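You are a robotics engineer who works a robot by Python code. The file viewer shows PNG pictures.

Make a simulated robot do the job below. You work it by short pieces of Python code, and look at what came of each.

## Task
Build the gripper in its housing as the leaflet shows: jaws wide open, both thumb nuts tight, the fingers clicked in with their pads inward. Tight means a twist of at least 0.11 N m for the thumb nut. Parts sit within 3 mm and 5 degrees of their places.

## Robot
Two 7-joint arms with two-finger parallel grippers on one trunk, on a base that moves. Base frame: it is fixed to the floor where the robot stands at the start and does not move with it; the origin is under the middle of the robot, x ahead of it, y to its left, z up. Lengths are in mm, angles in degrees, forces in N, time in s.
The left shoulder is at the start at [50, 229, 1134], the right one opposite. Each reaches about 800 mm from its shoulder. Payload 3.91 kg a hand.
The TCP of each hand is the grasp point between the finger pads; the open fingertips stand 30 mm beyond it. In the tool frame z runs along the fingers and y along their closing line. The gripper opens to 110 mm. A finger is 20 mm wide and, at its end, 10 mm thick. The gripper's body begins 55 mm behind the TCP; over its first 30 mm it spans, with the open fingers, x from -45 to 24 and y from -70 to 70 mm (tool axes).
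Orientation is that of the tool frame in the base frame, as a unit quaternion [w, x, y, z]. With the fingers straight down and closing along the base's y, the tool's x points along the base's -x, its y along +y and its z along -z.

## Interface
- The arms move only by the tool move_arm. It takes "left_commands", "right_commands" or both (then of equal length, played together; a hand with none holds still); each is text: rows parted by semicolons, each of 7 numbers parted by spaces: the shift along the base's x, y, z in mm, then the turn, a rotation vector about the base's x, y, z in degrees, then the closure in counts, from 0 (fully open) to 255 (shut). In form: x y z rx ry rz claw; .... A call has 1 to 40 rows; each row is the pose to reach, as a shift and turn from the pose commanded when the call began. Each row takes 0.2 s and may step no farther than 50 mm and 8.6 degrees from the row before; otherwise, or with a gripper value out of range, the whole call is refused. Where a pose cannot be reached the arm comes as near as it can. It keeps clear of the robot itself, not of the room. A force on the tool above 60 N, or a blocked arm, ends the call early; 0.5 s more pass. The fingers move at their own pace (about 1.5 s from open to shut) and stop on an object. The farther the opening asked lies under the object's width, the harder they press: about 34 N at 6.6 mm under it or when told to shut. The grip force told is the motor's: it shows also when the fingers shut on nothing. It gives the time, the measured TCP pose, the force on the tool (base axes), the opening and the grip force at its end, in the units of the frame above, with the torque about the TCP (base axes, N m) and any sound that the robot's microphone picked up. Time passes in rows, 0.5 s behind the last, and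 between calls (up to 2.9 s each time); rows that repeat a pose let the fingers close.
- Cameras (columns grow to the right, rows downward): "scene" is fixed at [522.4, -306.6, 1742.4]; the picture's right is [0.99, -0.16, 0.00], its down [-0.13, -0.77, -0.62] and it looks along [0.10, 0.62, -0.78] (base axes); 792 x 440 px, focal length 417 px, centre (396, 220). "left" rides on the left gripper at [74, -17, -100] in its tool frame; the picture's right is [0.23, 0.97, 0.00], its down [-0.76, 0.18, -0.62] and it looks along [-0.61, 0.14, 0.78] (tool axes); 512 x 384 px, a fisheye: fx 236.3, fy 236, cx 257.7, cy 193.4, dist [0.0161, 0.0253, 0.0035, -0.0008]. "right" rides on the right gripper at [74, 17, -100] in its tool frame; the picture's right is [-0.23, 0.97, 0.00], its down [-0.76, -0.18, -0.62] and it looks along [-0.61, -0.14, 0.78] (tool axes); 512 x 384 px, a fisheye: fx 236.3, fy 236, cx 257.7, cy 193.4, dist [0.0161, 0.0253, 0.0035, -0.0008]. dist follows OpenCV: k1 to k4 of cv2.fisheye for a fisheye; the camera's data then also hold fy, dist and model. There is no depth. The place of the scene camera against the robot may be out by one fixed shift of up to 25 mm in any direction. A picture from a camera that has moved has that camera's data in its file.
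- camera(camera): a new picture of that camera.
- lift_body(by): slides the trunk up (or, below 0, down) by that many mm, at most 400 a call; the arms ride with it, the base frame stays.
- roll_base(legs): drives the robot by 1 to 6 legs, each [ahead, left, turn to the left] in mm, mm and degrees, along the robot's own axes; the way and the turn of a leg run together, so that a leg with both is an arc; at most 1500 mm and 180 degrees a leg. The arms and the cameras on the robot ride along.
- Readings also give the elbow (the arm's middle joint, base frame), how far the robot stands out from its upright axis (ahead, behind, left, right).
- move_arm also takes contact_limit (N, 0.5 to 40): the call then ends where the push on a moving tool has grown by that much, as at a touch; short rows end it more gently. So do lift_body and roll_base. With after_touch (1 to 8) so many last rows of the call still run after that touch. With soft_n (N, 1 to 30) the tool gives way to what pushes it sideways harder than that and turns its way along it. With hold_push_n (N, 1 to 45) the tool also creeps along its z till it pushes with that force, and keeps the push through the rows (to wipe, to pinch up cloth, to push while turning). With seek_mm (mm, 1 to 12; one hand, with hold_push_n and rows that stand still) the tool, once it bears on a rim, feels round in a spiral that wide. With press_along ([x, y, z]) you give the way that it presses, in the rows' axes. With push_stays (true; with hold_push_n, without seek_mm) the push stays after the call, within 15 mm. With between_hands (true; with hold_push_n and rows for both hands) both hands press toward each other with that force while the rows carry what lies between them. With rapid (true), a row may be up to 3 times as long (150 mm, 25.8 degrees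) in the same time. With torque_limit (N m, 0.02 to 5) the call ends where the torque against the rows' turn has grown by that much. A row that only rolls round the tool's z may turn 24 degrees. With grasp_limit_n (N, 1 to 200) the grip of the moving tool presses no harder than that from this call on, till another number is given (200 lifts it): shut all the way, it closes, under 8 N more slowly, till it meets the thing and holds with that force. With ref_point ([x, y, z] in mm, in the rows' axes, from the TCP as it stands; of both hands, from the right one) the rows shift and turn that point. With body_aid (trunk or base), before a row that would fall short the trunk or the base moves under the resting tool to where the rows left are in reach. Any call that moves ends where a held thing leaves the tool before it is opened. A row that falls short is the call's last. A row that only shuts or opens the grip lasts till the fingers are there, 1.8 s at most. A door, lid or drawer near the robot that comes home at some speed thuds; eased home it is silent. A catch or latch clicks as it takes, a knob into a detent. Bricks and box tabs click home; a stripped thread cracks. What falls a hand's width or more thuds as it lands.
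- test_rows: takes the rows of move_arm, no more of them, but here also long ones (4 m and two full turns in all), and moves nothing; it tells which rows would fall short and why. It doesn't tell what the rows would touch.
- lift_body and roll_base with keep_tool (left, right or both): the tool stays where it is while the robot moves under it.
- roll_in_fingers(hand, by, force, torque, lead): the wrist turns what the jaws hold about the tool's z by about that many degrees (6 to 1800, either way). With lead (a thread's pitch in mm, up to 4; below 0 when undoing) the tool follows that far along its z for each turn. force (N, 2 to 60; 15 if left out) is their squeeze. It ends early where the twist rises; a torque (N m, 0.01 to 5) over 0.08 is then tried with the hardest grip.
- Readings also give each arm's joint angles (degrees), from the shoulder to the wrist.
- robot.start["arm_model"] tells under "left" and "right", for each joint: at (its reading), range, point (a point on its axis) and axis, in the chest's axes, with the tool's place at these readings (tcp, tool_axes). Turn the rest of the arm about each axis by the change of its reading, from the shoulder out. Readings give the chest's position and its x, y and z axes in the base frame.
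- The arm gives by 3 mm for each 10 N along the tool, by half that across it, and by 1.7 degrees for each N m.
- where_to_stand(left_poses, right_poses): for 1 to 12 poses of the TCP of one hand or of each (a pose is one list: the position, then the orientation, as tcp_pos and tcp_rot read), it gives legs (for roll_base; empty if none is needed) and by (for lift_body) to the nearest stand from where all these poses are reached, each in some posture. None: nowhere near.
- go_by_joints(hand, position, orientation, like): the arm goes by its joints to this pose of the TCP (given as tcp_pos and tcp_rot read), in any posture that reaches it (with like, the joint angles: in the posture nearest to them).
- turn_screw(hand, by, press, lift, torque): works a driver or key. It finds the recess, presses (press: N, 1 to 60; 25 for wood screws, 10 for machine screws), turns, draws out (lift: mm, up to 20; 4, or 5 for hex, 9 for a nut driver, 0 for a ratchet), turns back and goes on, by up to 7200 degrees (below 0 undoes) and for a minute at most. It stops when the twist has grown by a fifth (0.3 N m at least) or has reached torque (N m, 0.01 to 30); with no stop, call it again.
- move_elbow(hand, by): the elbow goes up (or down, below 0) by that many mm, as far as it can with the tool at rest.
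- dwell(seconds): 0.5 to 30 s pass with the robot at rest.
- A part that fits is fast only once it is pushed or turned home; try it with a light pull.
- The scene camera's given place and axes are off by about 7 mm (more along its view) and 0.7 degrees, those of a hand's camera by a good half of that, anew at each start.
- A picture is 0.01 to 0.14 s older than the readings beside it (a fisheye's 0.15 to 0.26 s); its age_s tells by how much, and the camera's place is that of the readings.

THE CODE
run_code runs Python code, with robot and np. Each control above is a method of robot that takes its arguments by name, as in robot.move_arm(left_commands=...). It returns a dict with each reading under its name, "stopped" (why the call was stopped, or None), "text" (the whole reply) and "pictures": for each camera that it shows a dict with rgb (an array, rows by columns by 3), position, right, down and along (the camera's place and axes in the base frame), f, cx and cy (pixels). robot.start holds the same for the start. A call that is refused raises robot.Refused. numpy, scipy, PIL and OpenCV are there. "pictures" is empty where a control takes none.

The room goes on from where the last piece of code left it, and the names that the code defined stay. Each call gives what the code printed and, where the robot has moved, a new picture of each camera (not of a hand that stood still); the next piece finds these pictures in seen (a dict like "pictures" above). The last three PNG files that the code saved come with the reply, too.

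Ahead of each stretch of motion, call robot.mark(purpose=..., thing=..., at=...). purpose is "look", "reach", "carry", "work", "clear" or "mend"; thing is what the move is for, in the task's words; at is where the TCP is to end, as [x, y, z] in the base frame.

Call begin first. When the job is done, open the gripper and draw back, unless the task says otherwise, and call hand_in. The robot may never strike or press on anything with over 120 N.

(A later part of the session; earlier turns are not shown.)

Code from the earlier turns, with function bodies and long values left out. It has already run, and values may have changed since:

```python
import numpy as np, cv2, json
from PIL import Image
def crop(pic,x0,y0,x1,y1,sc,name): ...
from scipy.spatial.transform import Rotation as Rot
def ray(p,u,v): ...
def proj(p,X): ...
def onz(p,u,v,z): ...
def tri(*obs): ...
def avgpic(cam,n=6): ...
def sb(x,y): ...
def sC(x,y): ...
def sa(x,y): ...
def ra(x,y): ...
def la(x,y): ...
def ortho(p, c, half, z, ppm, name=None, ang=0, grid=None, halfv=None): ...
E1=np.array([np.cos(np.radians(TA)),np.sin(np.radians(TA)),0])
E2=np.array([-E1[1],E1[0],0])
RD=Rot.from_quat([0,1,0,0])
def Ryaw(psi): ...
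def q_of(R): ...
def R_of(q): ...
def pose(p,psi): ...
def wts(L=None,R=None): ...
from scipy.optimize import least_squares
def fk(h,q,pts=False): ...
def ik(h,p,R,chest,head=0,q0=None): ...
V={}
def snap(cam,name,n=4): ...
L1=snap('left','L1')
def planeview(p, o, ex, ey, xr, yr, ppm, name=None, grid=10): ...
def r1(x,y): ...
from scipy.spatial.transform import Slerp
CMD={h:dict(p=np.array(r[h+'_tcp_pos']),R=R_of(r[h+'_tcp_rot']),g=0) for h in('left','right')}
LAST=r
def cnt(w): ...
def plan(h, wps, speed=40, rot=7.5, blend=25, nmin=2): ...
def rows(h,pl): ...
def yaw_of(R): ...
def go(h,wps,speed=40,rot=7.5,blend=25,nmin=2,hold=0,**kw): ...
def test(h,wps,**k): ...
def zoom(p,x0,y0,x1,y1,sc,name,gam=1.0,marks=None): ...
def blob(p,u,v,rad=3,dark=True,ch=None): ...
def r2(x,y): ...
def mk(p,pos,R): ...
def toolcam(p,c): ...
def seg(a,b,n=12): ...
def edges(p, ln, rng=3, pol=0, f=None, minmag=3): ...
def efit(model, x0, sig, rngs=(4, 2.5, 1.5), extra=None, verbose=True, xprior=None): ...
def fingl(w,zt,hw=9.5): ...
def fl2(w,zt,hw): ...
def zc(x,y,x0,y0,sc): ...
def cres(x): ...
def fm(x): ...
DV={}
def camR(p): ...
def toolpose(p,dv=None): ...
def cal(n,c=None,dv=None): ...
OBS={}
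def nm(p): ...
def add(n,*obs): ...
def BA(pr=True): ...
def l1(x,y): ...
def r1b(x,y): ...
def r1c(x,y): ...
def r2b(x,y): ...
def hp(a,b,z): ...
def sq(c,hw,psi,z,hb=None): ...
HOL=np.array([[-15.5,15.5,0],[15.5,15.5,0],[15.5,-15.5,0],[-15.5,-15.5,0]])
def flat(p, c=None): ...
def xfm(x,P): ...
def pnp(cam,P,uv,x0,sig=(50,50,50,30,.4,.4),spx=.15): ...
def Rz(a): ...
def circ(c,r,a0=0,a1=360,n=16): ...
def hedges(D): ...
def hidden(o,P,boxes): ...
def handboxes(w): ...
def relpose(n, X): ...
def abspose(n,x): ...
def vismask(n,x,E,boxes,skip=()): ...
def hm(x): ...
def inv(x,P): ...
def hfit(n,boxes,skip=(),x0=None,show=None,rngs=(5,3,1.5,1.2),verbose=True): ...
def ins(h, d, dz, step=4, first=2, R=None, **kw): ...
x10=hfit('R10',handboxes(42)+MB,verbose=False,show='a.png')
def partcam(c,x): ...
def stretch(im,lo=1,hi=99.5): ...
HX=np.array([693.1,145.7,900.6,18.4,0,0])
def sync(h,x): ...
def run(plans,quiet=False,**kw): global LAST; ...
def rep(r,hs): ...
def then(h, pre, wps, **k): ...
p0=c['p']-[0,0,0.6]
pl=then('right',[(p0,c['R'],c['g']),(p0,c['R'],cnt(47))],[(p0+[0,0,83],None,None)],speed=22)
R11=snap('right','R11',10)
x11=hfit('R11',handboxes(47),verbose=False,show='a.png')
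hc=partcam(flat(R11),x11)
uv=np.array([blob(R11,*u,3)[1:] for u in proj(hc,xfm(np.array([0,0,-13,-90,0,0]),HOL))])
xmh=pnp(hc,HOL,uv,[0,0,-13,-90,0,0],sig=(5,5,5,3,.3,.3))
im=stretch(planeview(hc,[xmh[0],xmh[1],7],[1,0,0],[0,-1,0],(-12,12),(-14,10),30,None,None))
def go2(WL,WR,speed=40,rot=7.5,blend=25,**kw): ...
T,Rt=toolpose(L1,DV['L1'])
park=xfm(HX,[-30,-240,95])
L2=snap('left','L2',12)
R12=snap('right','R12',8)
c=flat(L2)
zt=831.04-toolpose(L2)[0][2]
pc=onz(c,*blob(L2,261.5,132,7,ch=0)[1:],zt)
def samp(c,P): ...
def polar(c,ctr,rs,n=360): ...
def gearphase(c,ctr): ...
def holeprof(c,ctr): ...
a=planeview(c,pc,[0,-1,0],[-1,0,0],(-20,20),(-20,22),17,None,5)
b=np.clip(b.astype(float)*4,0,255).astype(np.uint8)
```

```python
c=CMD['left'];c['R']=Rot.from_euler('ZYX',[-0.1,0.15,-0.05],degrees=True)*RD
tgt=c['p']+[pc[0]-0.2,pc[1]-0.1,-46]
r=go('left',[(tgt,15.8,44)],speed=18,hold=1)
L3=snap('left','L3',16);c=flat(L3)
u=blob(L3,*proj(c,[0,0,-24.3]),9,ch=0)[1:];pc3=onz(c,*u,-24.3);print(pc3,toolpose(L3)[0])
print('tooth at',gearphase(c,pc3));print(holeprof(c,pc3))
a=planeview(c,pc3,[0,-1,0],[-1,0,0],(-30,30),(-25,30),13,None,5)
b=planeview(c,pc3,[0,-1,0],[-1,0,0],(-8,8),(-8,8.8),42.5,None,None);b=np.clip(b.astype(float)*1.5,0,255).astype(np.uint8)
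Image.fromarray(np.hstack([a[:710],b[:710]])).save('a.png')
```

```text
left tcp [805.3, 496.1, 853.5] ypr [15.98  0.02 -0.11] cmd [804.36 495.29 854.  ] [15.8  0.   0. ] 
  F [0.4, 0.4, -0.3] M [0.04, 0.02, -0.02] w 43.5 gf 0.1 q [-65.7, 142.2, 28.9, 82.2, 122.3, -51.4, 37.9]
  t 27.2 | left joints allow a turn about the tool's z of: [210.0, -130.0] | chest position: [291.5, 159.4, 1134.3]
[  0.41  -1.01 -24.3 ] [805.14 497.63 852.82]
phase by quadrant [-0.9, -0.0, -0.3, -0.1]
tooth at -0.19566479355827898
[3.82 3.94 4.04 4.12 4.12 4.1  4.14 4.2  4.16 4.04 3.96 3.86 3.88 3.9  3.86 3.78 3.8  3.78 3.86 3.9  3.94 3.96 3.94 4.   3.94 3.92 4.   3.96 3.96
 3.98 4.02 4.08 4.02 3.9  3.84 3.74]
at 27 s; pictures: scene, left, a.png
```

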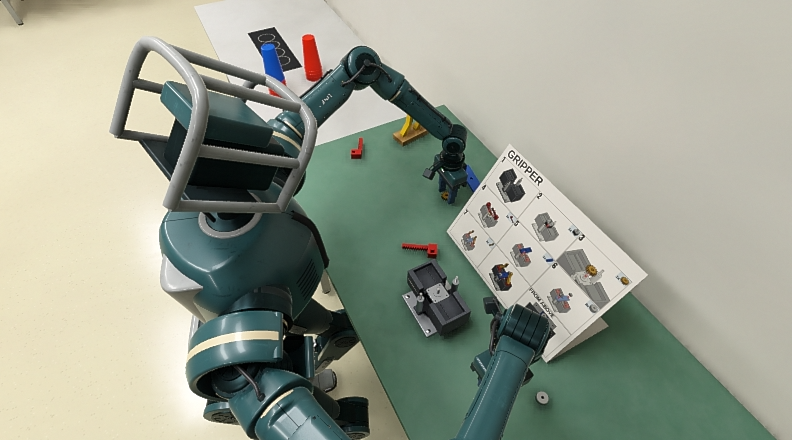

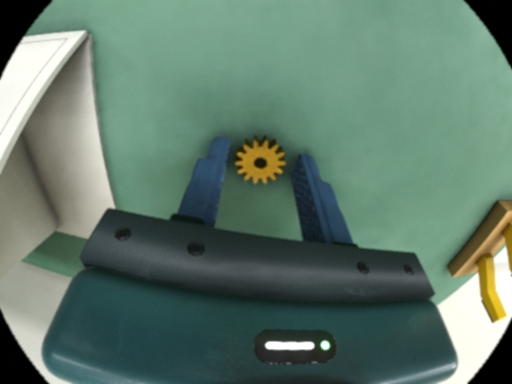

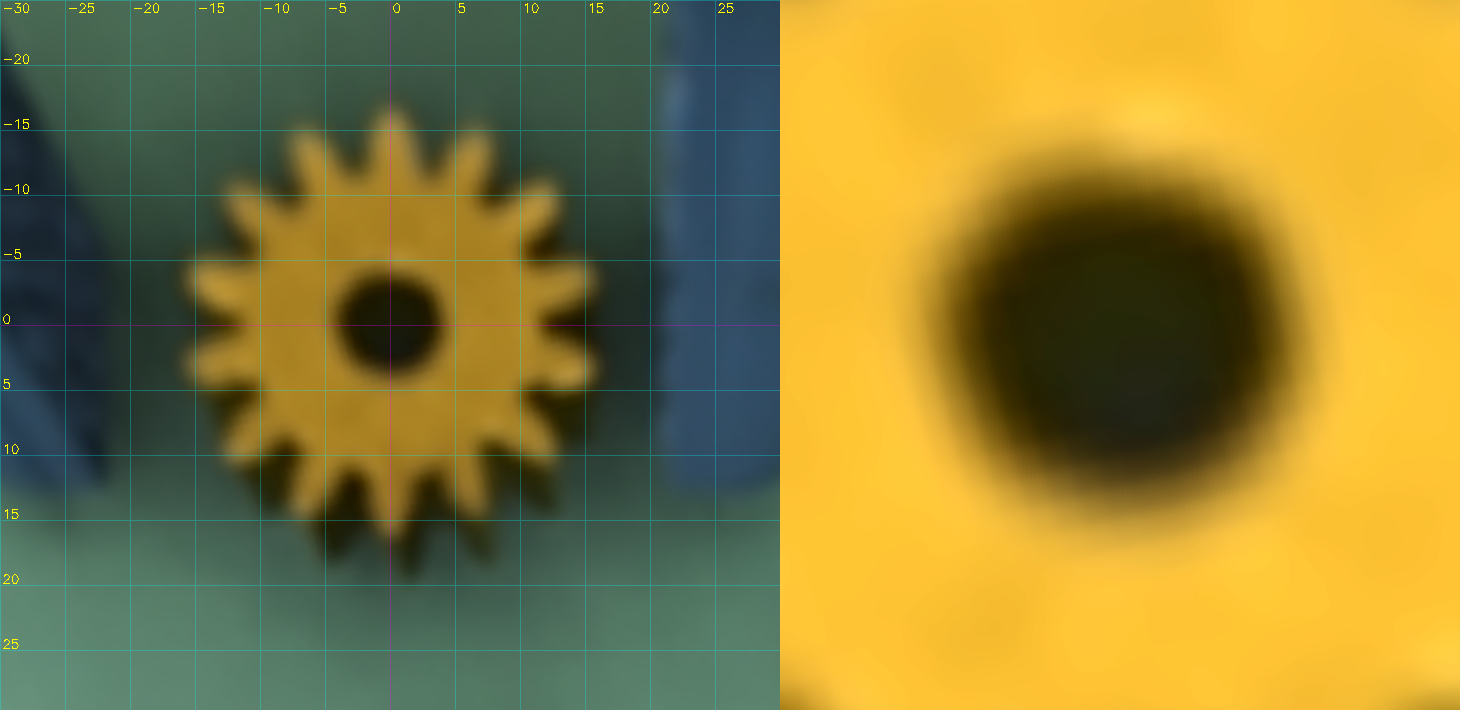

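```python
c=CMD['left']
robot.mark(purpose="carry",thing="pinion",at=[693,146,920])
pl=then('left',[(c['p'],c['R'],cnt(23))],[(c['p']+[0,0,30],None,None),([745,480,1010],5,None)],speed=35)
r=run({'left':pl})
L4=snap('left','L4',16);cL=flat(L4)
u=blob(L4,*proj(cL,[0,0,-22.5]),9,ch=0)[1:];pc4=onz(cL,*u,-22.5);print(pc4)
print('tooth at',gearphase(cL,pc4));print(holeprof(cL,pc4))
planeview(cL,pc4,[0,-1,0],[-1,0,0],(-30,30),(-25,30),16,'a.png',5)
CH=np.array([291.6,159.4,1134.2]);q0=np.array(r['left_joint angles'])
q1,e=ik('left',[685,215,1010],Ryaw(-30),CH,q0=[92,20,-92,100,85,-85,50]);print(q1,e)
for t in np.linspace(0,1,11):
    a_,b_,P=fk('left',q0+(q1-q0)*t,True);print((a_+CH).round(),yaw_of(Rot.from_matrix(b_)).round(),(P[3]+CH).round())
```

```text
left tcp [744.4, 481.6, 1009.3] ypr [ 5.39 -0.34 -0.13] cmd [ 745.  480. 1010.] [5. 0. 0.] 
  F [0.6, 0.2, 0.7] M [-0.05, -0.04, 0.01] w 29.9 gf 34.1 q [-38.5, 132.7, 30.2, 101.2, 120.1, -69.4, 35.8]
  t 29.6 | left joints allow a turn about the tool's z of: [210.0, -140.0] | chest position: [291.4, 159.5, 1134.2]
[  0.65  -0.12 -22.5 ]
phase by quadrant [0.3, 2.0, -0.8, -1.3]
tooth at -0.2522153006699409
[3.66 3.76 3.82 3.8  3.76 3.92 3.96 4.   3.96 4.   4.02 4.06 4.08 4.12 4.16 3.88 3.66 3.58 3.56 3.56 3.52 3.48 3.56 3.84 4.04 4.08 4.1  4.08 4.04
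 4.   4.02 3.92 3.92 3.86 3.8  3.68]
[ 97.83  26.44 -86.61 108.16  98.83 -94.31  52.27] 0.0004927057467537451
[ 746.  479. 1009.] [ 5. -0. -0.] [ 491.  609. 1294.]
[ 721.  555. 1024.] [17. -2. -3.] [ 430.  648. 1280.]
[ 692.  596. 1014.] [26. -1. -9.] [ 384.  676. 1244.]
[674. 600. 987.] [ 30.   3. -16.] [ 359.  693. 1192.]
[673. 571. 958.] [ 29.   7. -23.] [ 361.  698. 1135.]
[686. 515. 940.] [ 23.  11. -29.] [ 389.  692. 1086.]
[701. 443. 940.] [ 13.  11. -32.] [ 437.  673. 1055.]
[709. 367. 954.] [  2.   9. -32.] [ 496.  644. 1049.]
[706. 299. 975.] [-10.   6. -27.] [ 554.  606. 1069.]
[695. 246. 995.] [-21.   2. -16.] [ 600.  560. 1113.]
[ 685.  215. 1010.] [-30.  -0.   0.] [ 625.  509. 1174.]
at 30 s; pictures: scene, left, a.png
```

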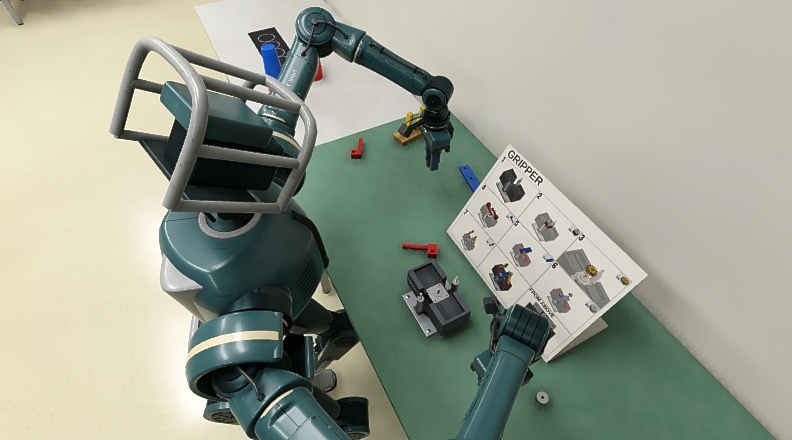

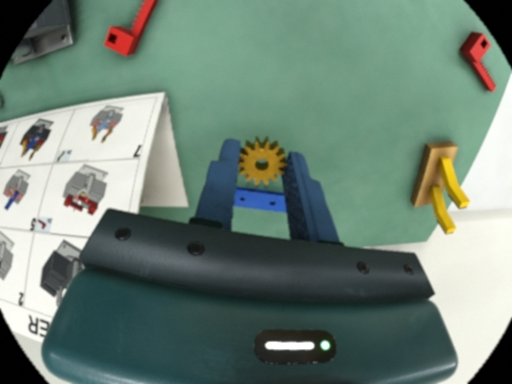

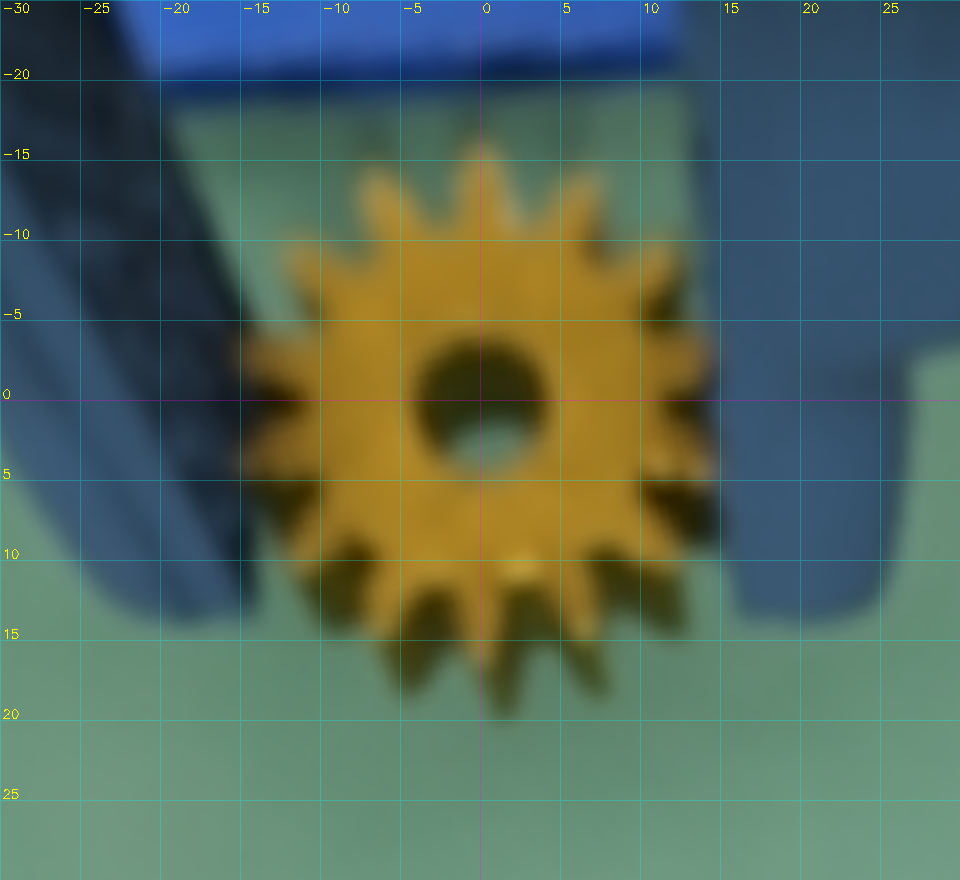

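```python
for p in ([685,215,1050],[690,170,1050],[680,260,1060],[693,146,1060],[693,146,1080]):
  for j1 in (90,105):
    q1,e=ik('left',p,Ryaw(-30),CH,q0=[j1,20,-j1+5,100,j1-5,-95,50]);Pp=np.array([fk('left',q0+(q1-q0)*t)[0]+CH for t in np.linspace(0,1,21)])
    d=Pp[-1]-Pp[0];dev=np.linalg.norm(Pp-Pp[0]-np.clip((Pp-Pp[0])@d/(d@d),0,1)[:,None]*d,axis=1).max()
    print(p,q1.round(),round(e,2),'minz',Pp[:,2].min().round(),'dev',dev.round(),'max a near leaflet',(Pp@E1)[Pp@E2<190].max().round())
```

```text
[685, 215, 1050] [  96.   25.  -77.  106.  100. -103.   53.] 0.0 minz 956.0 dev 141.0 max a near leaflet 803.0
[685, 215, 1050] [108.  26. -91. 106. 107. -92.  50.] 0.0 minz 965.0 dev 136.0 max a near leaflet 812.0
[690, 170, 1050] [  96.   17.  -78.  100.   98. -103.   54.] 0.0 minz 944.0 dev 144.0 max a near leaflet 820.0
[690, 170, 1050] [107.  18. -91. 100. 107. -92.  52.] 0.0 minz 955.0 dev 139.0 max a near leaflet 823.0
[680, 260, 1060] [  97.   33.  -76.  111.  102. -104.   50.] 0.0 minz 973.0 dev 139.0 max a near leaflet 789.0
[680, 260, 1060] [109.  34. -91. 111. 109. -94.  47.] 0.0 minz 979.0 dev 136.0 max a near leaflet 798.0
[693, 146, 1060] [  97.   12.  -78.   95.   99. -103.   55.] 0.0 minz 942.0 dev 147.0 max a near leaflet 828.0
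[693, 146, 1060] [108.  13. -90.  95. 108. -93.  52.] 0.0 minz 954.0 dev 141.0 max a near leaflet 831.0
[693, 146, 1080] [  99.   12.  -76.   93.  100. -105.   54.] 0.0 minz 952.0 dev 145.0 max a near leaflet 832.0
[693, 146, 1080] [110.  13. -89.  93. 110. -95.  51.] 0.0 minz 964.0 dev 141.0 max a near leaflet 835.0
at 30 s; pictures: none, as the robot has not moved
```

```python
r=robot.go_by_joints(hand='left',position=[680,260,1060],orientation=q_of(Ryaw(-30)),like=[102,33,-83,111,105,-99,48])
CMD['left'].update(p=np.array([680,260,1060.]),R=Ryaw(-30));rep(r,['left'])
if not r['stopped'] and r['left_joint angles'][0]>40:
    L5=snap('left','L5',8)
    r=go('left',[([692.5,148,1005],-36,None),([692.7,145.8,965],-36,None)],speed=35)
    L6=snap('left','L6',12);PB=[([-17,-17,-31],[18,17,-22])]
    xl6=hfit('L6',handboxes(30)+PB,show='a.png')
```

```text
Traceback (most recent call last):
  File "code38", line 2, in <module>
    r=robot.go_by_joints(hand='left',position=[680,260,1060],orientation=q_of(Ryaw(-30)),like=[102,33,-83,111,105,-99,48])
Refused: it found no way there; nothing moved
at 30 s; pictures: scene
```

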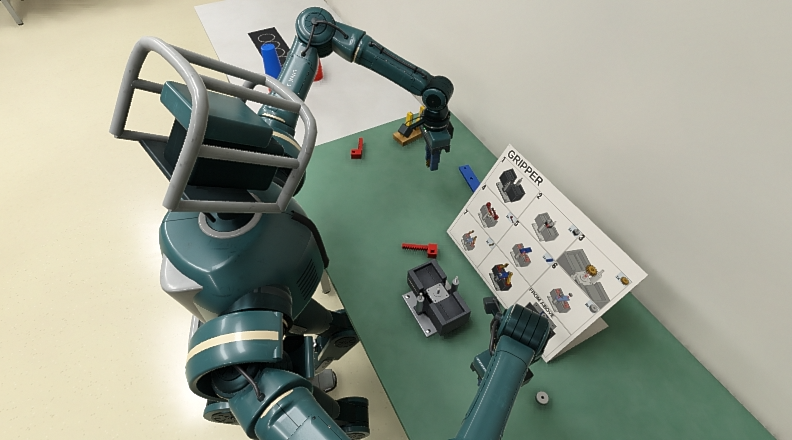

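```python
cands=[]
for p in ([680,260,1060],[660,330,1080],[640,400,1080],[690,190,1060]):
  for j1 in (105,120,135,150):
    q1,e=ik('left',p,Ryaw(-30),CH,q0=[j1,20,-j1+5,100,j1-5,-95,50]);F=[fk('left',q0+(q1-q0)*t,True) for t in np.linspace(0,1,21)];Pp=np.array([f[0]+CH for f in F])
    d=Pp[-1]-Pp[0];dev=np.linalg.norm(Pp-Pp[0]-np.clip((Pp-Pp[0])@d/(d@d),0,1)[:,None]*d,axis=1).max()
    tilt=max(np.degrees(np.arccos(-f[1][2,2].clip(-1,1))) for f in F)
    print(p,q1.round(),round(e,2),'minz',Pp[:,2].min().round(),'dev',dev.round(),'devt',np.linalg.norm(Pp-np.linspace(Pp[0],Pp[-1],21),axis=1).max().round(),'tilt',round(tilt),'a',(Pp@E1)[Pp@E2<190].max().round(),'elbow',(F[-1][2][3]+CH).round())
```

```text
[680, 260, 1060] [109.  34. -91. 111. 109. -94.  47.] 0.0 minz 979.0 dev 136.0 devt 192.0 tilt 35 a 798.0 elbow [ 594.  547. 1223.]
[680, 260, 1060] [ 122.   33. -105.  111.  116.  -84.   43.] 0.0 minz 984.0 dev 133.0 devt 185.0 tilt 40 a 805.0 elbow [ 574.  540. 1273.]
[680, 260, 1060] [ 133.   29. -119.  111.  124.  -75.   37.] 0.0 minz 986.0 dev 129.0 devt 177.0 tilt 46 a 811.0 elbow [ 552.  523. 1319.]
[680, 260, 1060] [ 142.   23. -130.  111.  133.  -67.   31.] 0.0 minz 988.0 dev 122.0 devt 167.0 tilt 52 a 816.0 elbow [ 529.  497. 1357.]
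[660, 330, 1080] [113.  48. -90. 117. 112. -98.  41.] 0.0 minz 1005.0 dev 140.0 devt 169.0 tilt 30 a 769.0 elbow [ 548.  604. 1220.]
[660, 330, 1080] [ 127.   46. -106.  117.  117.  -89.   37.] 0.0 minz 1004.0 dev 138.0 devt 166.0 tilt 35 a 775.0 elbow [ 527.  600. 1266.]
[660, 330, 1080] [ 140.   42. -121.  117.  124.  -80.   32.] 0.0 minz 1003.0 dev 135.0 devt 162.0 tilt 40 a 790.0 elbow [ 506.  585. 1310.]
[660, 330, 1080] [ 150.   36. -134.  117.  131.  -72.   26.] 0.0 minz 1001.0 dev 130.0 devt 154.0 tilt 46 a 794.0 elbow [ 484.  560. 1350.]
[640, 400, 1080] [ 114.   62.  -90.  123.  112. -102.   33.] 0.0 minz 1009.0 dev 151.0 devt 154.0 tilt 24 a 743.0 elbow [ 491.  652. 1202.]
[640, 400, 1080] [ 130.   61. -108.  123.  115.  -95.   30.] 0.0 minz 1009.0 dev 153.0 devt 156.0 tilt 28 a 746.0 elbow [ 475.  649. 1238.]
[640, 400, 1080] [ 145.   57. -126.  123.  120.  -87.   26.] 0.0 minz 1009.0 dev 152.0 devt 156.0 tilt 33 a 756.0 elbow [ 457.  638. 1278.]
[640, 400, 1080] [ 157.   49. -142.  123.  126.  -78.   20.] 0.0 minz 1003.0 dev 145.0 devt 149.0 tilt 39 a 766.0 elbow [ 438.  616. 1322.]
[690, 190, 1060] [109.  21. -90. 101. 108. -93.  51.] 0.0 minz 964.0 dev 137.0 devt 217.0 tilt 41 a 821.0 elbow [ 622.  482. 1228.]
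[690, 190, 1060] [ 120.   20. -103.  101.  117.  -83.   46.] 0.0 minz 973.0 dev 133.0 devt 206.0 tilt 46 a 828.0 elbow [ 603.  476. 1278.]
[690, 190, 1060] [ 130.   17. -115.  101.  127.  -74.   41.] 0.0 minz 979.0 dev 127.0 devt 197.0 tilt 52 a 826.0 elbow [ 579.  460. 1322.]
[690, 190, 1060] [ 139.   12. -126.  101.  137.  -66.   34.] 0.0 minz 983.0 dev 121.0 devt 185.0 tilt 58 a 830.0 elbow [ 553.  435. 1357.]
at 30 s; pictures: none, as the robot has not moved
```

```python
ok=False
for p,lk in (([660,330,1080],[108,48,-85,117,110,-101,41]),([640,400,1080],[110,62,-86,123,111,-103,33]),([640,400,1060],[90,58,-68,123,100,-108,38]),([620,470,1060],[75,72,-50,123,105,-110,30])):
    try:
        r=robot.go_by_joints(hand='left',position=p,orientation=q_of(Ryaw(-30)),like=lk);ok=True
        CMD['left'].update(p=np.array(p,float),R=Ryaw(-30));print(p);rep(r,['left']);break
    except robot.Refused as e: print(p,e)
if ok: test('left',[([692.5,148,1005],-36,None),([692.7,145.8,965],-36,None)])
```

```text
[660, 330, 1080] it found no way there; nothing moved
[640, 400, 1080] it found no way there; nothing moved
[640, 400, 1060] it found no way there; nothing moved
[620, 470, 1060]
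left tcp [620.1, 470.0, 1061.0] ypr [-30.02   0.25   0.05] cmd [ 620.  470. 1060.] [-30.   0.   0.] 
  F [0.0, -0.4, 0.3] M [0.04, 0.0, 0.0] w 29.9 gf 33.6 q [83.9, 74.2, -58.7, 126.1, 104.4, -111.5, 24.0]
  t 34.4 | chest position: [292.0, 158.6, 1137.3]
every row is in reach
at 34 s; pictures: scene, left
```

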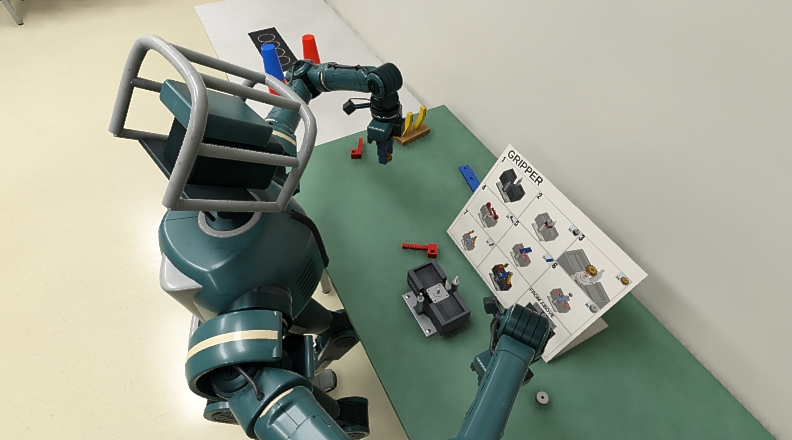

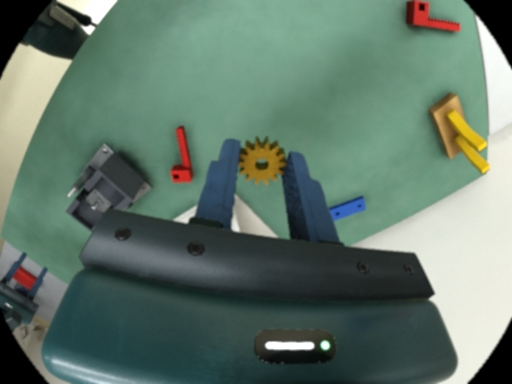

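```python
L5=snap('left','L5',8)
r=go('left',[([690,158,1000],-36,None),([692.7,145.8,975],-36,None),([692.7,145.8,950],-36,None)],speed=35,hold=1)
L6=snap('left','L6',12);PB=[([-17,-17,-31],[18,17,-22])]
xl6=hfit('L6',handboxes(30)+PB,skip=('floorL','floorR'),show='a.png')
```

```text
left tcp [693.0, 146.5, 947.6] ypr [-36.11  -0.22  -0.29] cmd [692.7 145.8 950. ] [-36.   0.   0.] 
  F [-0.4, -0.2, -1.5] M [0.0, 0.03, -0.03] w 29.9 gf 33.6 q [86.2, 13.6, -85.0, 99.0, 87.0, -94.3, 48.9]
  t 37.4 | left joints allow a turn about the tool's z of: [220.0, -120.0] | chest position: [292.6, 159.2, 1134.0]
x [ -0.62   1.47 -51.02  54.37   0.44   0.06] 
sd [0.06 0.06 0.13 0.06 0.14 0.11] 
res [(0.3, 16), (0.0, 12), (-0.01, 14), (0.29, 12), (0.6, 4), (-0.5, 13), (0.09, 12), (0.29, 5), (-0.31, 9), (-0.15, 6), (-0.25, 10), (-0.2, 4), (0.09, 12), (-0.05, 12), (-0.01, 5), (0.09, 13)]
['endL', 'iendL', 'outFL', 'inFL', 'gapFL', 'outNL', 'inNL', 'gapNL', 'endR', 'iendR', 'outFR', 'inFR', 'outNR', 'inNR', 'gapNR', 'postN']
housing abs [693.5  147.87 899.01  18.31   0.52  -0.19]  TCP in housing [-1.22 -1.31 51.02]
at 37 s; pictures: scene, left, a.png
```

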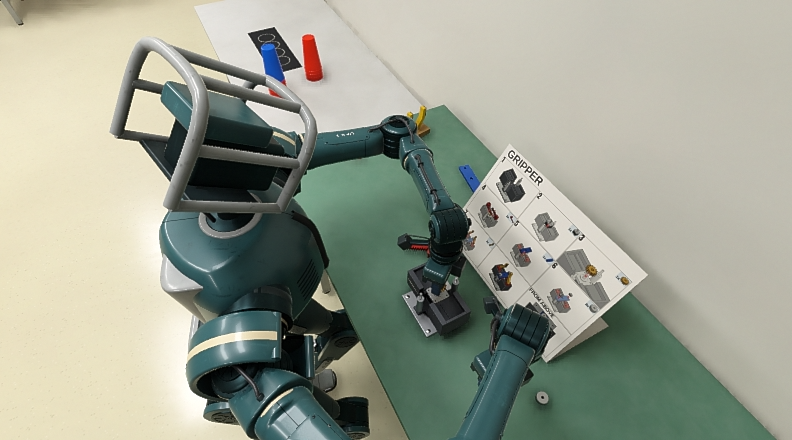

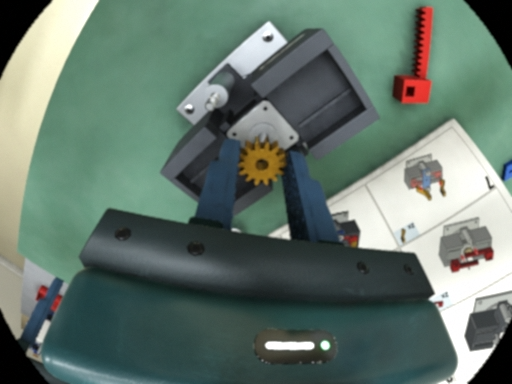

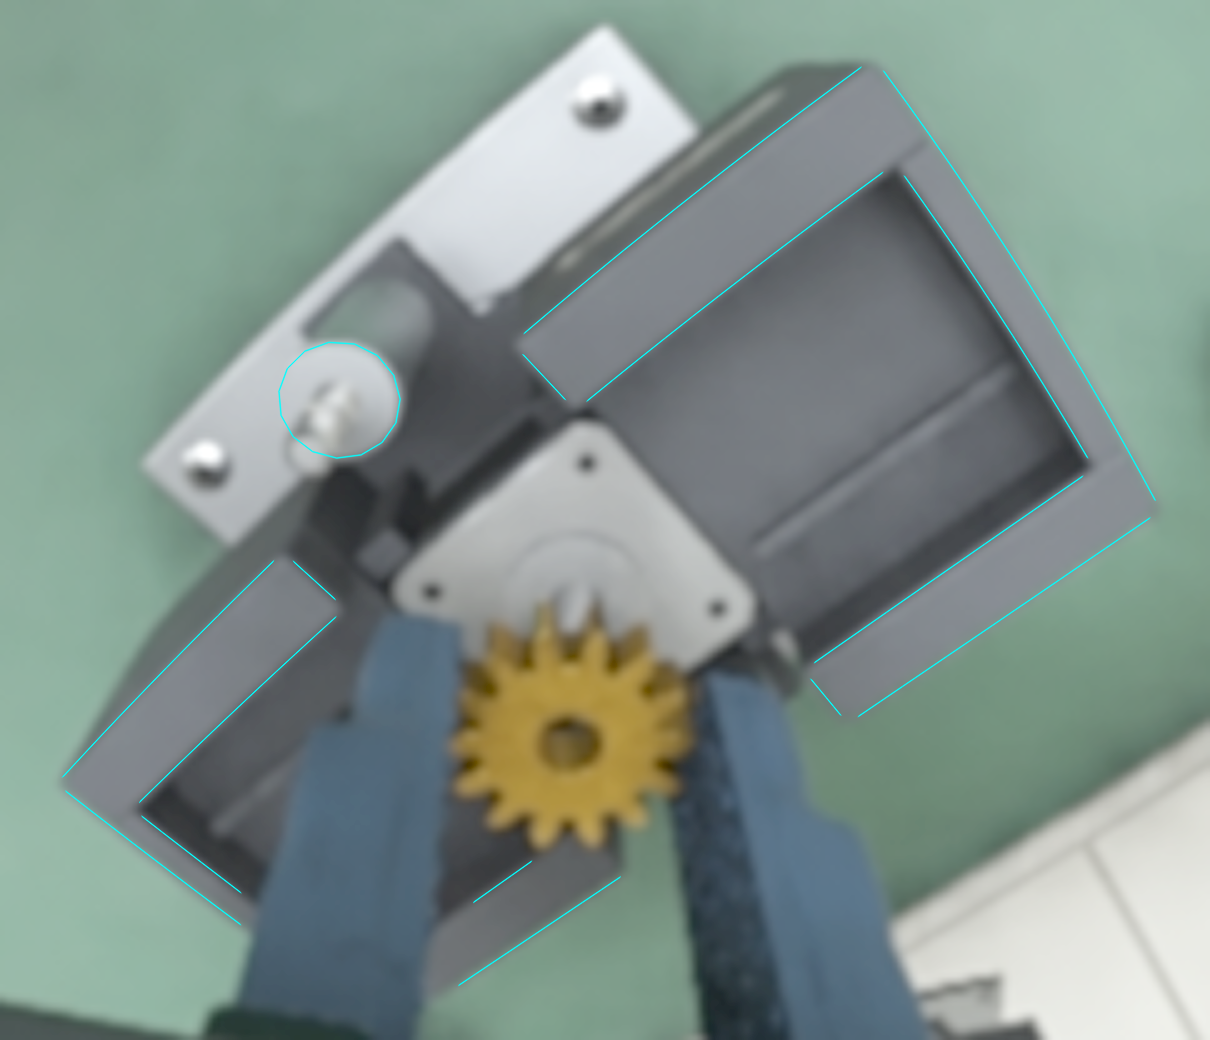

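```python
hc=partcam(flat(L6),xl6)
Ph=xfm(xmh,HOL)
for P in Ph:
    u=proj(hc,P)
    if not hidden(flat(L6)['position'],xfm(xl6,P[None]),handboxes(30)+PB)[0]: print(P,onz(hc,*blob(L6,*u,3)[1:],P[2]))
def gearfit(c,x0,rr=(10,17.5),ang=None,feat=None,show=None,fixshape=None):
    # x: cx,cy,z(fixed),phase ; fits centre, phase, tip radius, root radius, tooth widths, blur
    g=np.arange(-20,20,.2);X,Y=np.meshgrid(g,g);I=samp(c,np.stack([X+x0[0],Y+x0[1],0*X+x0[2]],-1))
    F=np.clip(I[...,0]-I[...,2],0,None) if feat is None else feat(I);R_=np.hypot(X,Y);m=(R_>rr[0])&(R_<rr[1])
    if ang is not None: m&=ang(X,Y)
    def mod(v):
        r=np.hypot(X-v[0],Y-v[1]);t=(np.arctan2(Y-v[1],X-v[0])-np.radians(v[2])+np.pi/14)%(np.pi/7)-np.pi/14
        hw=v[5]+(v[6]-v[5])*(v[3]-r)/(v[3]-v[4]);d=np.maximum(v[4]-r,np.minimum(v[3]-r,hw-np.abs(t)*r))
        return cv2.GaussianBlur(1/(1+np.exp(-np.clip(d/.1,-30,30))),(41,41),abs(v[7])/.2)
    def res(v):
        M=mod(v)[m];A=np.c_[M,M*X[m],M*Y[m],0*M+1,X[m],Y[m]];k=np.linalg.lstsq(A,F[m],rcond=None)[0]
        return np.r_[(A@k-F[m])/30,(v[3:]-([16,11.5,.6,2,.6] if fixshape is None else fixshape))/([1,1,.3,.4,.3] if fixshape is None else [.02,.02,.02,.02,.3])]
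    v=least_squares(res,[0,0,x0[3],16,11.5,.6,2,.6],diff_step=None).x;v[:2]+=x0[:2];print('gear',v);return v
g3=gearfit(flat(L3),[0,-1,-23,0]);g4=gearfit(flat(L4),[0.5,0,-23,0],ang=lambda X,Y:np.abs(Y)<12);g6=gearfit(flat(L6),[0.5,0,-23,0],ang=lambda X,Y:np.abs(Y)<12);g2=gearfit(flat(L2),[0,0,-70.3,-9.8])
print(inv(xl6,[g6[0],g6[1],-31]))
```

```text
[ 15.1   15.7  -12.68] [ 15.46  15.43 -12.68]
[-15.91 -15.29 -12.65] [-15.73 -15.6  -12.65]
[-15.9   15.71 -12.64] [-15.8   15.57 -12.64]
gear [-0.33 -1.28 -0.17 15.63 11.37  1.39  2.04  1.03]
gear [ 0.45 -0.17 -0.18 15.63 11.48  1.15  1.85  1.05]
gear [ 0.62 -0.17  0.09 15.78 11.28  1.38  1.89  1.12]
gear [-0.54  0.35 -9.85 15.49 11.28  1.26  2.27  1.22]
[-0.76 -1.94 20.02]
at 37 s; pictures: none, as the robot has not moved
```

```python
PG=np.array([0.5,-0.15,-31]);SH=np.array([-0.25,0.05,0])
sync('left',xl6);e=inv(xl6,PG)-SH
r=go('left',[(CMD['left']['p']+Rz(18.4).apply([-e[0],-e[1],9.5-e[2]]),None,None)],speed=10,hold=1)
L7=snap('left','L7',8);xl7=hfit('L7',handboxes(30)+PB,skip=('floorL','floorR'),verbose=False);print(xl7,inv(xl7,PG)-SH)
zoom(flat(L7),220,100,310,200,11,'a.png',0.7,[xfm(xl7,circ(SH+[0,0,7.3],2.8))])
```

```text
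left tcp [690.8, 148.4, 939.6] ypr [-36.    -0.18  -0.18] cmd [692.29 146.04 941.1 ] [-36.   0.   0.] 
  F [-0.9, 0.1, -0.6] M [0.0, -0.02, 0.0] w 29.9 gf 33.8 q [85.3, 14.1, -85.7, 99.4, 86.0, -93.6, 48.8]
  t 38.6 | left joints allow a turn about the tool's z of: [220.0, -120.0] | chest position: [292.6, 159.2, 1133.9]
housing abs [692.08 147.73 899.27  18.3    0.45  -0.28]  TCP in housing [-0.48  1.8  42.15]
[  1.51  -0.89 -42.15  54.36   0.43   0.08] [ 0.17  1.22 11.15]
at 39 s; pictures: scene, left, a.png
```

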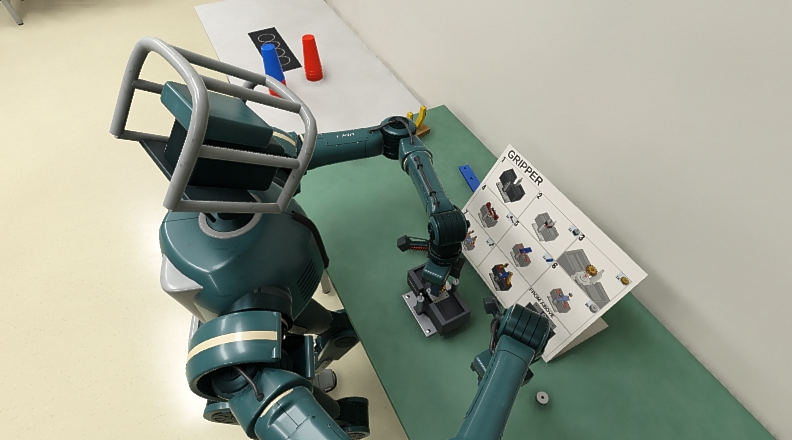

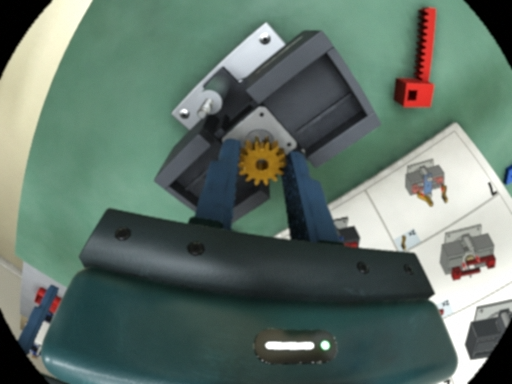

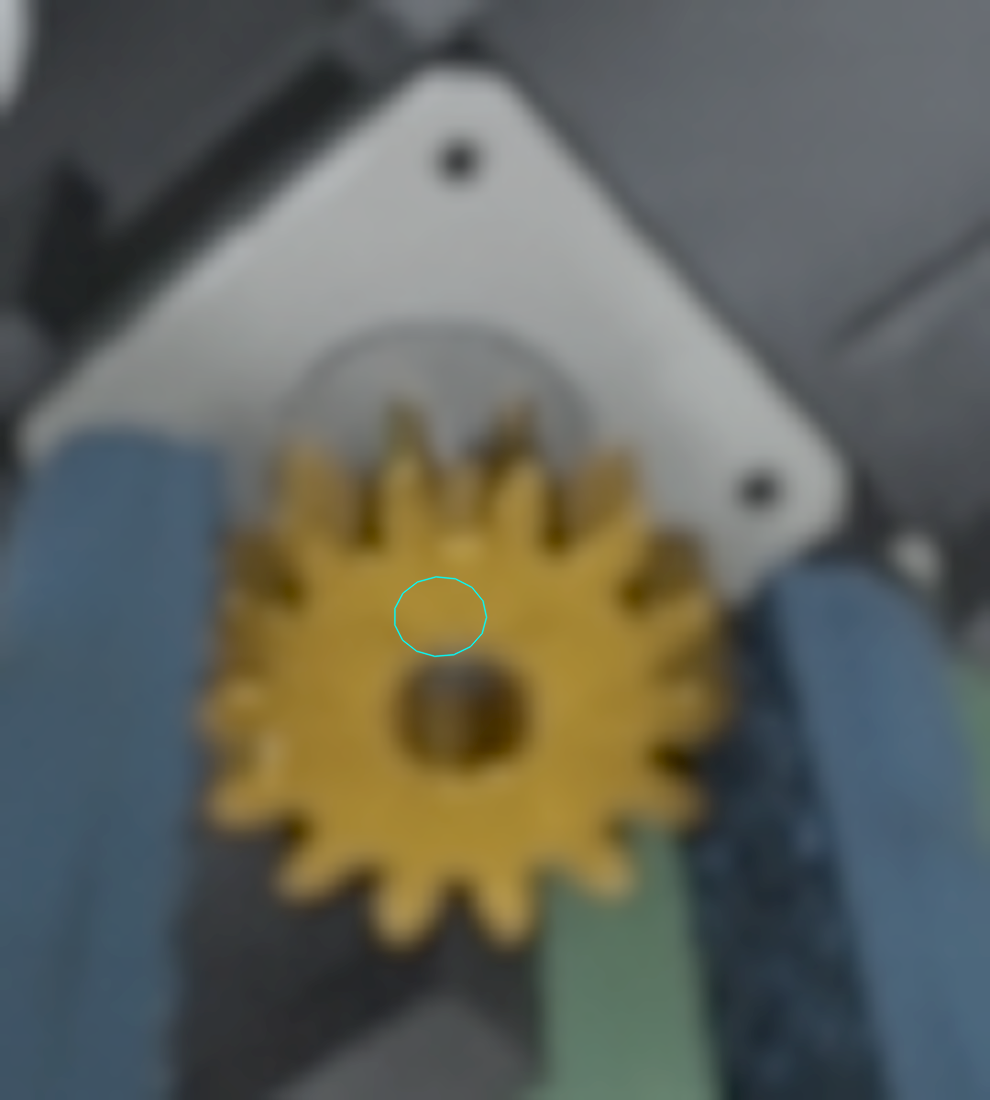

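```python
def worldcam(n,x):
    hc=partcam(flat(V[n]),x);return mk(hc,xfm(HX,hc['position']),Rz(HX[3])*camR(hc))
w7=worldcam('L7',xl7)
print(tri((w7,*blob(L7,414,95,6,ch=0)[1:]),(cal('R1'),*OBS['sock1']['R1']),(cal('L1'),*OBS['sock1']['L1']),(cal('S0'),*OBS['sock1']['S0'])))
d=Rz(160).apply([1,0,0]);n_=Rz(160).apply([0,-1,0])
ims=[planeview(c,[715.7,293.1,z],d,n_,(-20,100),(-35,20),6,None,10) for c in(w7,cal('R1'),cal('L5'),cal('S0')) for z in(843,833)]
Image.fromarray(np.vstack([np.hstack(ims[i:i+2]) for i in(0,2,4,6)])).save('a.png')
# leaflet top view: homography from rays
def npl(p,u,v):
    o,d=ray(p,u,v);return d[:2]/-d[2]
src=np.float32([npl(R12,*zc(x,y,395,0,13)) for x,y in((338,724),(826,801),(278,192),(930,215))])
Hm=cv2.getPerspectiveTransform(np.float32([[-38.1,-79.8],[38.1,-79.8],[-48,0],[48,0]]),src)
g=np.meshgrid(np.arange(-65,65,.1),np.arange(30,-90,-.1));P=np.stack([g[0],g[1],0*g[0]+1],-1)@Hm.T;P=P[...,:2]/P[...,2:]
im=samp(R12,R12['position']+100*np.dstack([P,-np.ones(P.shape[:2])]));im=(255*(np.clip(im,0,255)/255)**.6).astype(np.uint8)
for b in range(-80,30,10): cv2.line(im,(0,(30-b)*10),(260,(30-b)*10),(0,255,255),1);cv2.line(im,(1040,(30-b)*10),(1300,(30-b)*10),(0,255,255),1);cv2.putText(im,str(b),(5,(30-b)*10-3),0,.5,(255,255,0))
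Image.fromarray(im).save('b.png')
```

```text
(array([715.81, 293.25, 844.7 ]), [0.6, 0.54, 0.59, 0.26])
at 39 s; pictures: a.png, b.png
```

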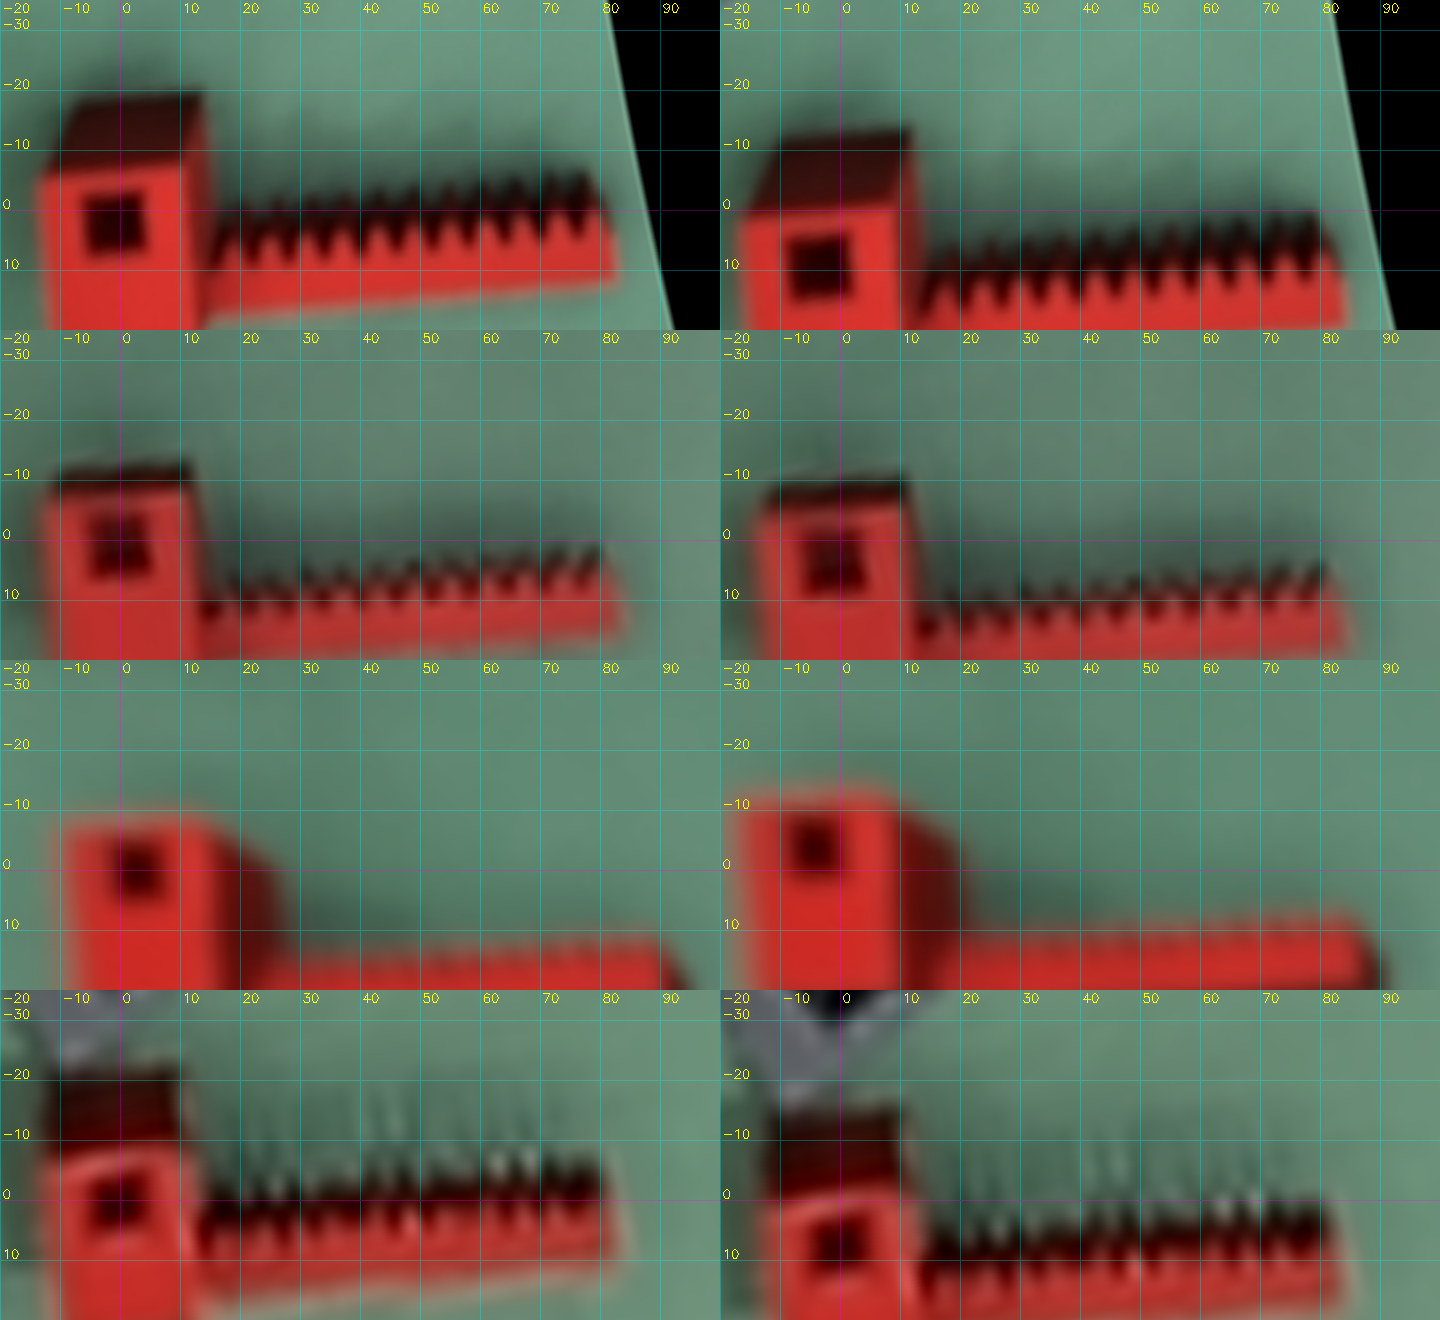

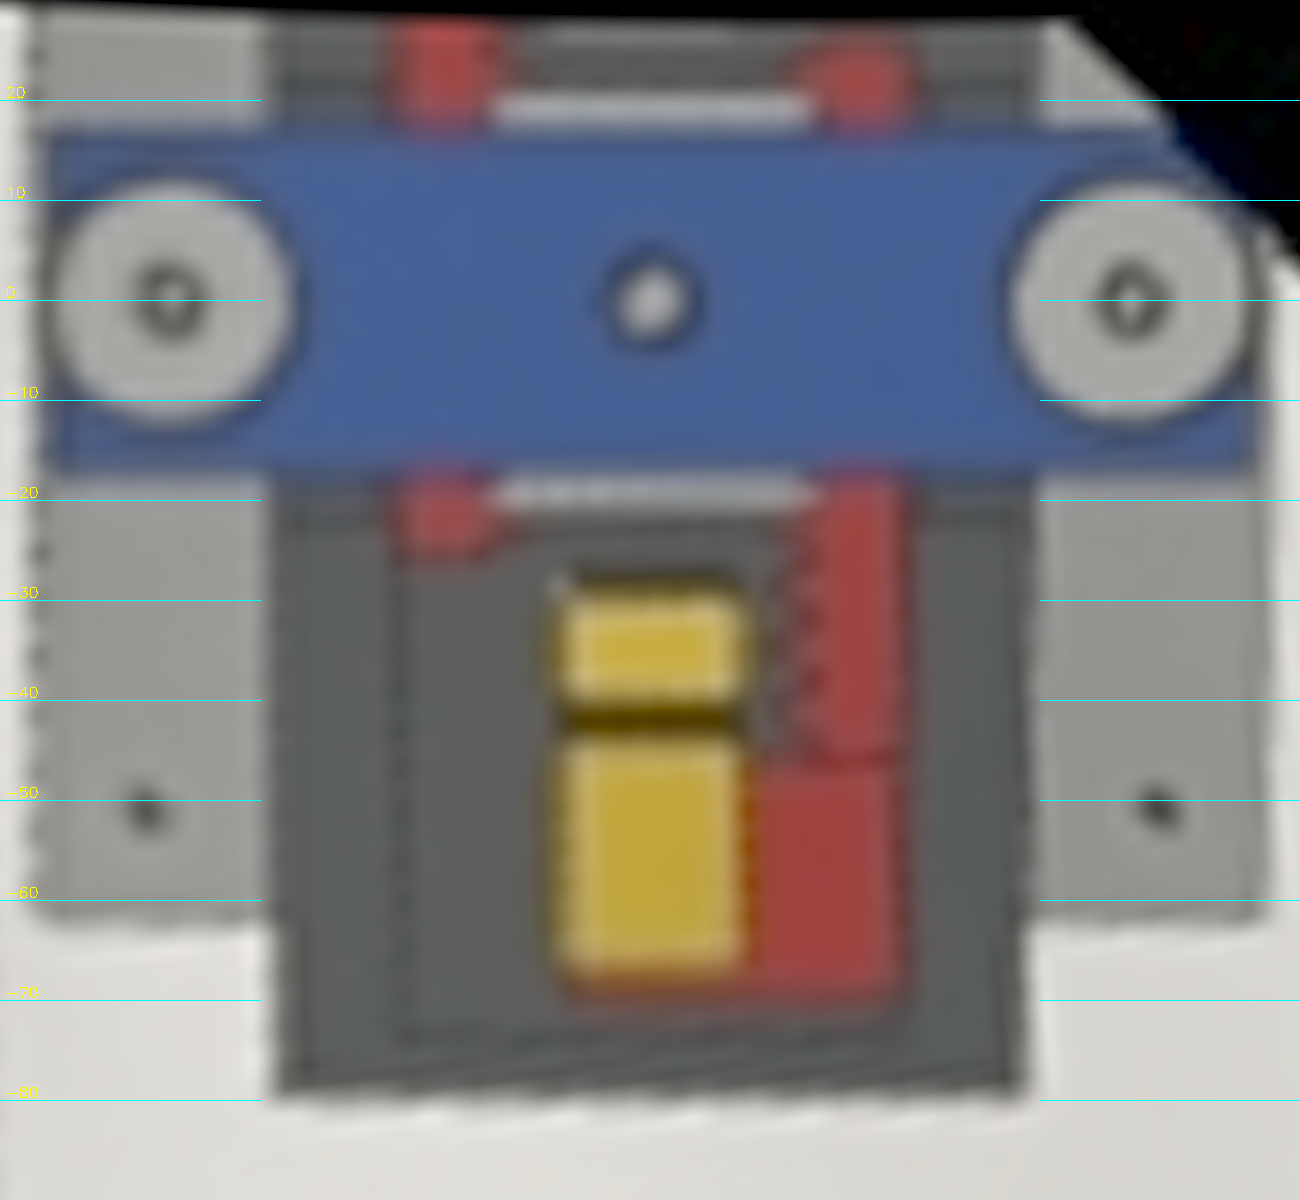

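```python
RK=dict(cl=12.,y0=8.5,y1=-25.5,tip=84.,hb=-10.,sk=5.2)
def rkedges(D):
    cl,y0,y1,tip,hb,sk=[D[k] for k in RK]
    return dict(cb=seg([-cl,y1+2,0],[-cl,y0-2,0]),cf=seg([cl,y1+2,0],[cl,y0-2,0]),ci=seg([-cl+2,y0,0],[cl-2,y0,0]),co=seg([-cl+2,y1,0],[cl-2,y1,0]),
      back=seg([cl+12,y1,hb],[tip-2,y1,hb],20),tip=seg([tip,y1+1.5,hb],[tip,y1+6,hb],4),
      s1=seg([sk,-3,0],[sk,3,0],4),s2=seg([-sk,-3,0],[-sk,3,0],4),s3=seg([-3,sk,0],[3,sk,0],4),s4=seg([-3,-sk,0],[3,-sk,0],4))
cams=[w7,worldcam('L6',xl6),cal('R1'),cal('S0')]
def rm(x):
    E=rkedges(dict(zip(RK,x[4:10])));X=np.r_[x[:4],0,0]
    return [(c,xfm(X,ln)+(np.r_[x[10+2*(i-2):12+2*(i-2)],0] if i>1 else 0)) for i,c in enumerate(cams) for ln in E.values()]
xr=efit(rm,np.r_[715.8,293.2,845,164.5,list(RK.values()),0,0,0,0],[2,2,2,2]+[1.5]*6+[.5]*4,(3,2,1.2))
RK.update(zip(RK,xr[4:10]));XR1=np.r_[xr[:4],0,0]
def rackphase(c,y=-15.5,x0=20,n=9,z=None):
    xs=x0+np.arange(0,n*2*np.pi,.1);I=samp(c,np.stack([np.tile(xs,(3,1)),np.array([y-.7,y,y+.7])[:,None]+0*xs,np.full((3,len(xs)),RK['hb'] if z is None else z)],-1));f=(I[...,0]-I[...,1]).mean(0)
    z_=(f-f.mean())*np.exp(1j*xs);h=len(xs)//3
    return np.angle(z_.sum())%(2*np.pi),[round(float(np.angle(z_[i*h:(i+1)*h].sum())%(2*np.pi)),2) for i in range(3)]
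pcs=[partcam(c,XR1+(np.r_[xr[10+2*(i-2):12+2*(i-2)],0,0,0,0] if i>1 else 0)) for i,c in enumerate(cams)]
for c in pcs: print(rackphase(c))
Image.fromarray(np.vstack([planeview(c,[0,0,RK['hb']],[1,0,0],[0,-1,0],(-20,100),(-5,35),10,None,5) for c in pcs[::2]])).save('a.png')
```

```text
x [715.96 293.19 845.92 164.98  12.14   8.85 -24.52  82.31  -9.78   4.85  -0.09   0.18  -0.49  -1.48] 
sd [0.34 0.45 0.72 0.21 0.08 0.18 0.2  0.31 0.32 0.09 0.24 0.31 0.26 0.23] 
res [(-0.01, 12), (-0.04, 12), (-0.0, 12), (-0.0, 12), (0.1, 20), (0.07, 4), (0.01, 4), (0.09, 4), (-0.05, 4), (0.11, 4), (0.09, 12), (-0.04, 12), (-0.1, 12), (-0.1, 12), (-0.1, 20), (-0.13, 4), (-0.09, 4), (0.09, 4), (-0.2, 4), (0.01, 4), (-0.1, 12), (0.01, 12), (0.05, 12), (0.1, 12), (-0.0, 20), (0.09, 4), (-0.09, 4), (-0.05, 4), (-0.0, 4), (-0.04, 4), (0.05, 12), (-0.05, 12), (0.16, 12), (0.26, 12), (0.11, 20), (0.19, 4), (-0.05, 4), (-0.05, 4), (-0.19, 4), (0.27, 4)]
(np.float64(4.152260172179112), [4.28, 4.19, 4.01])
(np.float64(4.220984500644485), [4.33, 4.25, 4.11])
(np.float64(4.312060146389047), [4.86, 4.24, 3.75])
(np.float64(5.64553265099734), [5.61, 5.97, 2.39])
at 39 s; pictures: a.png
```

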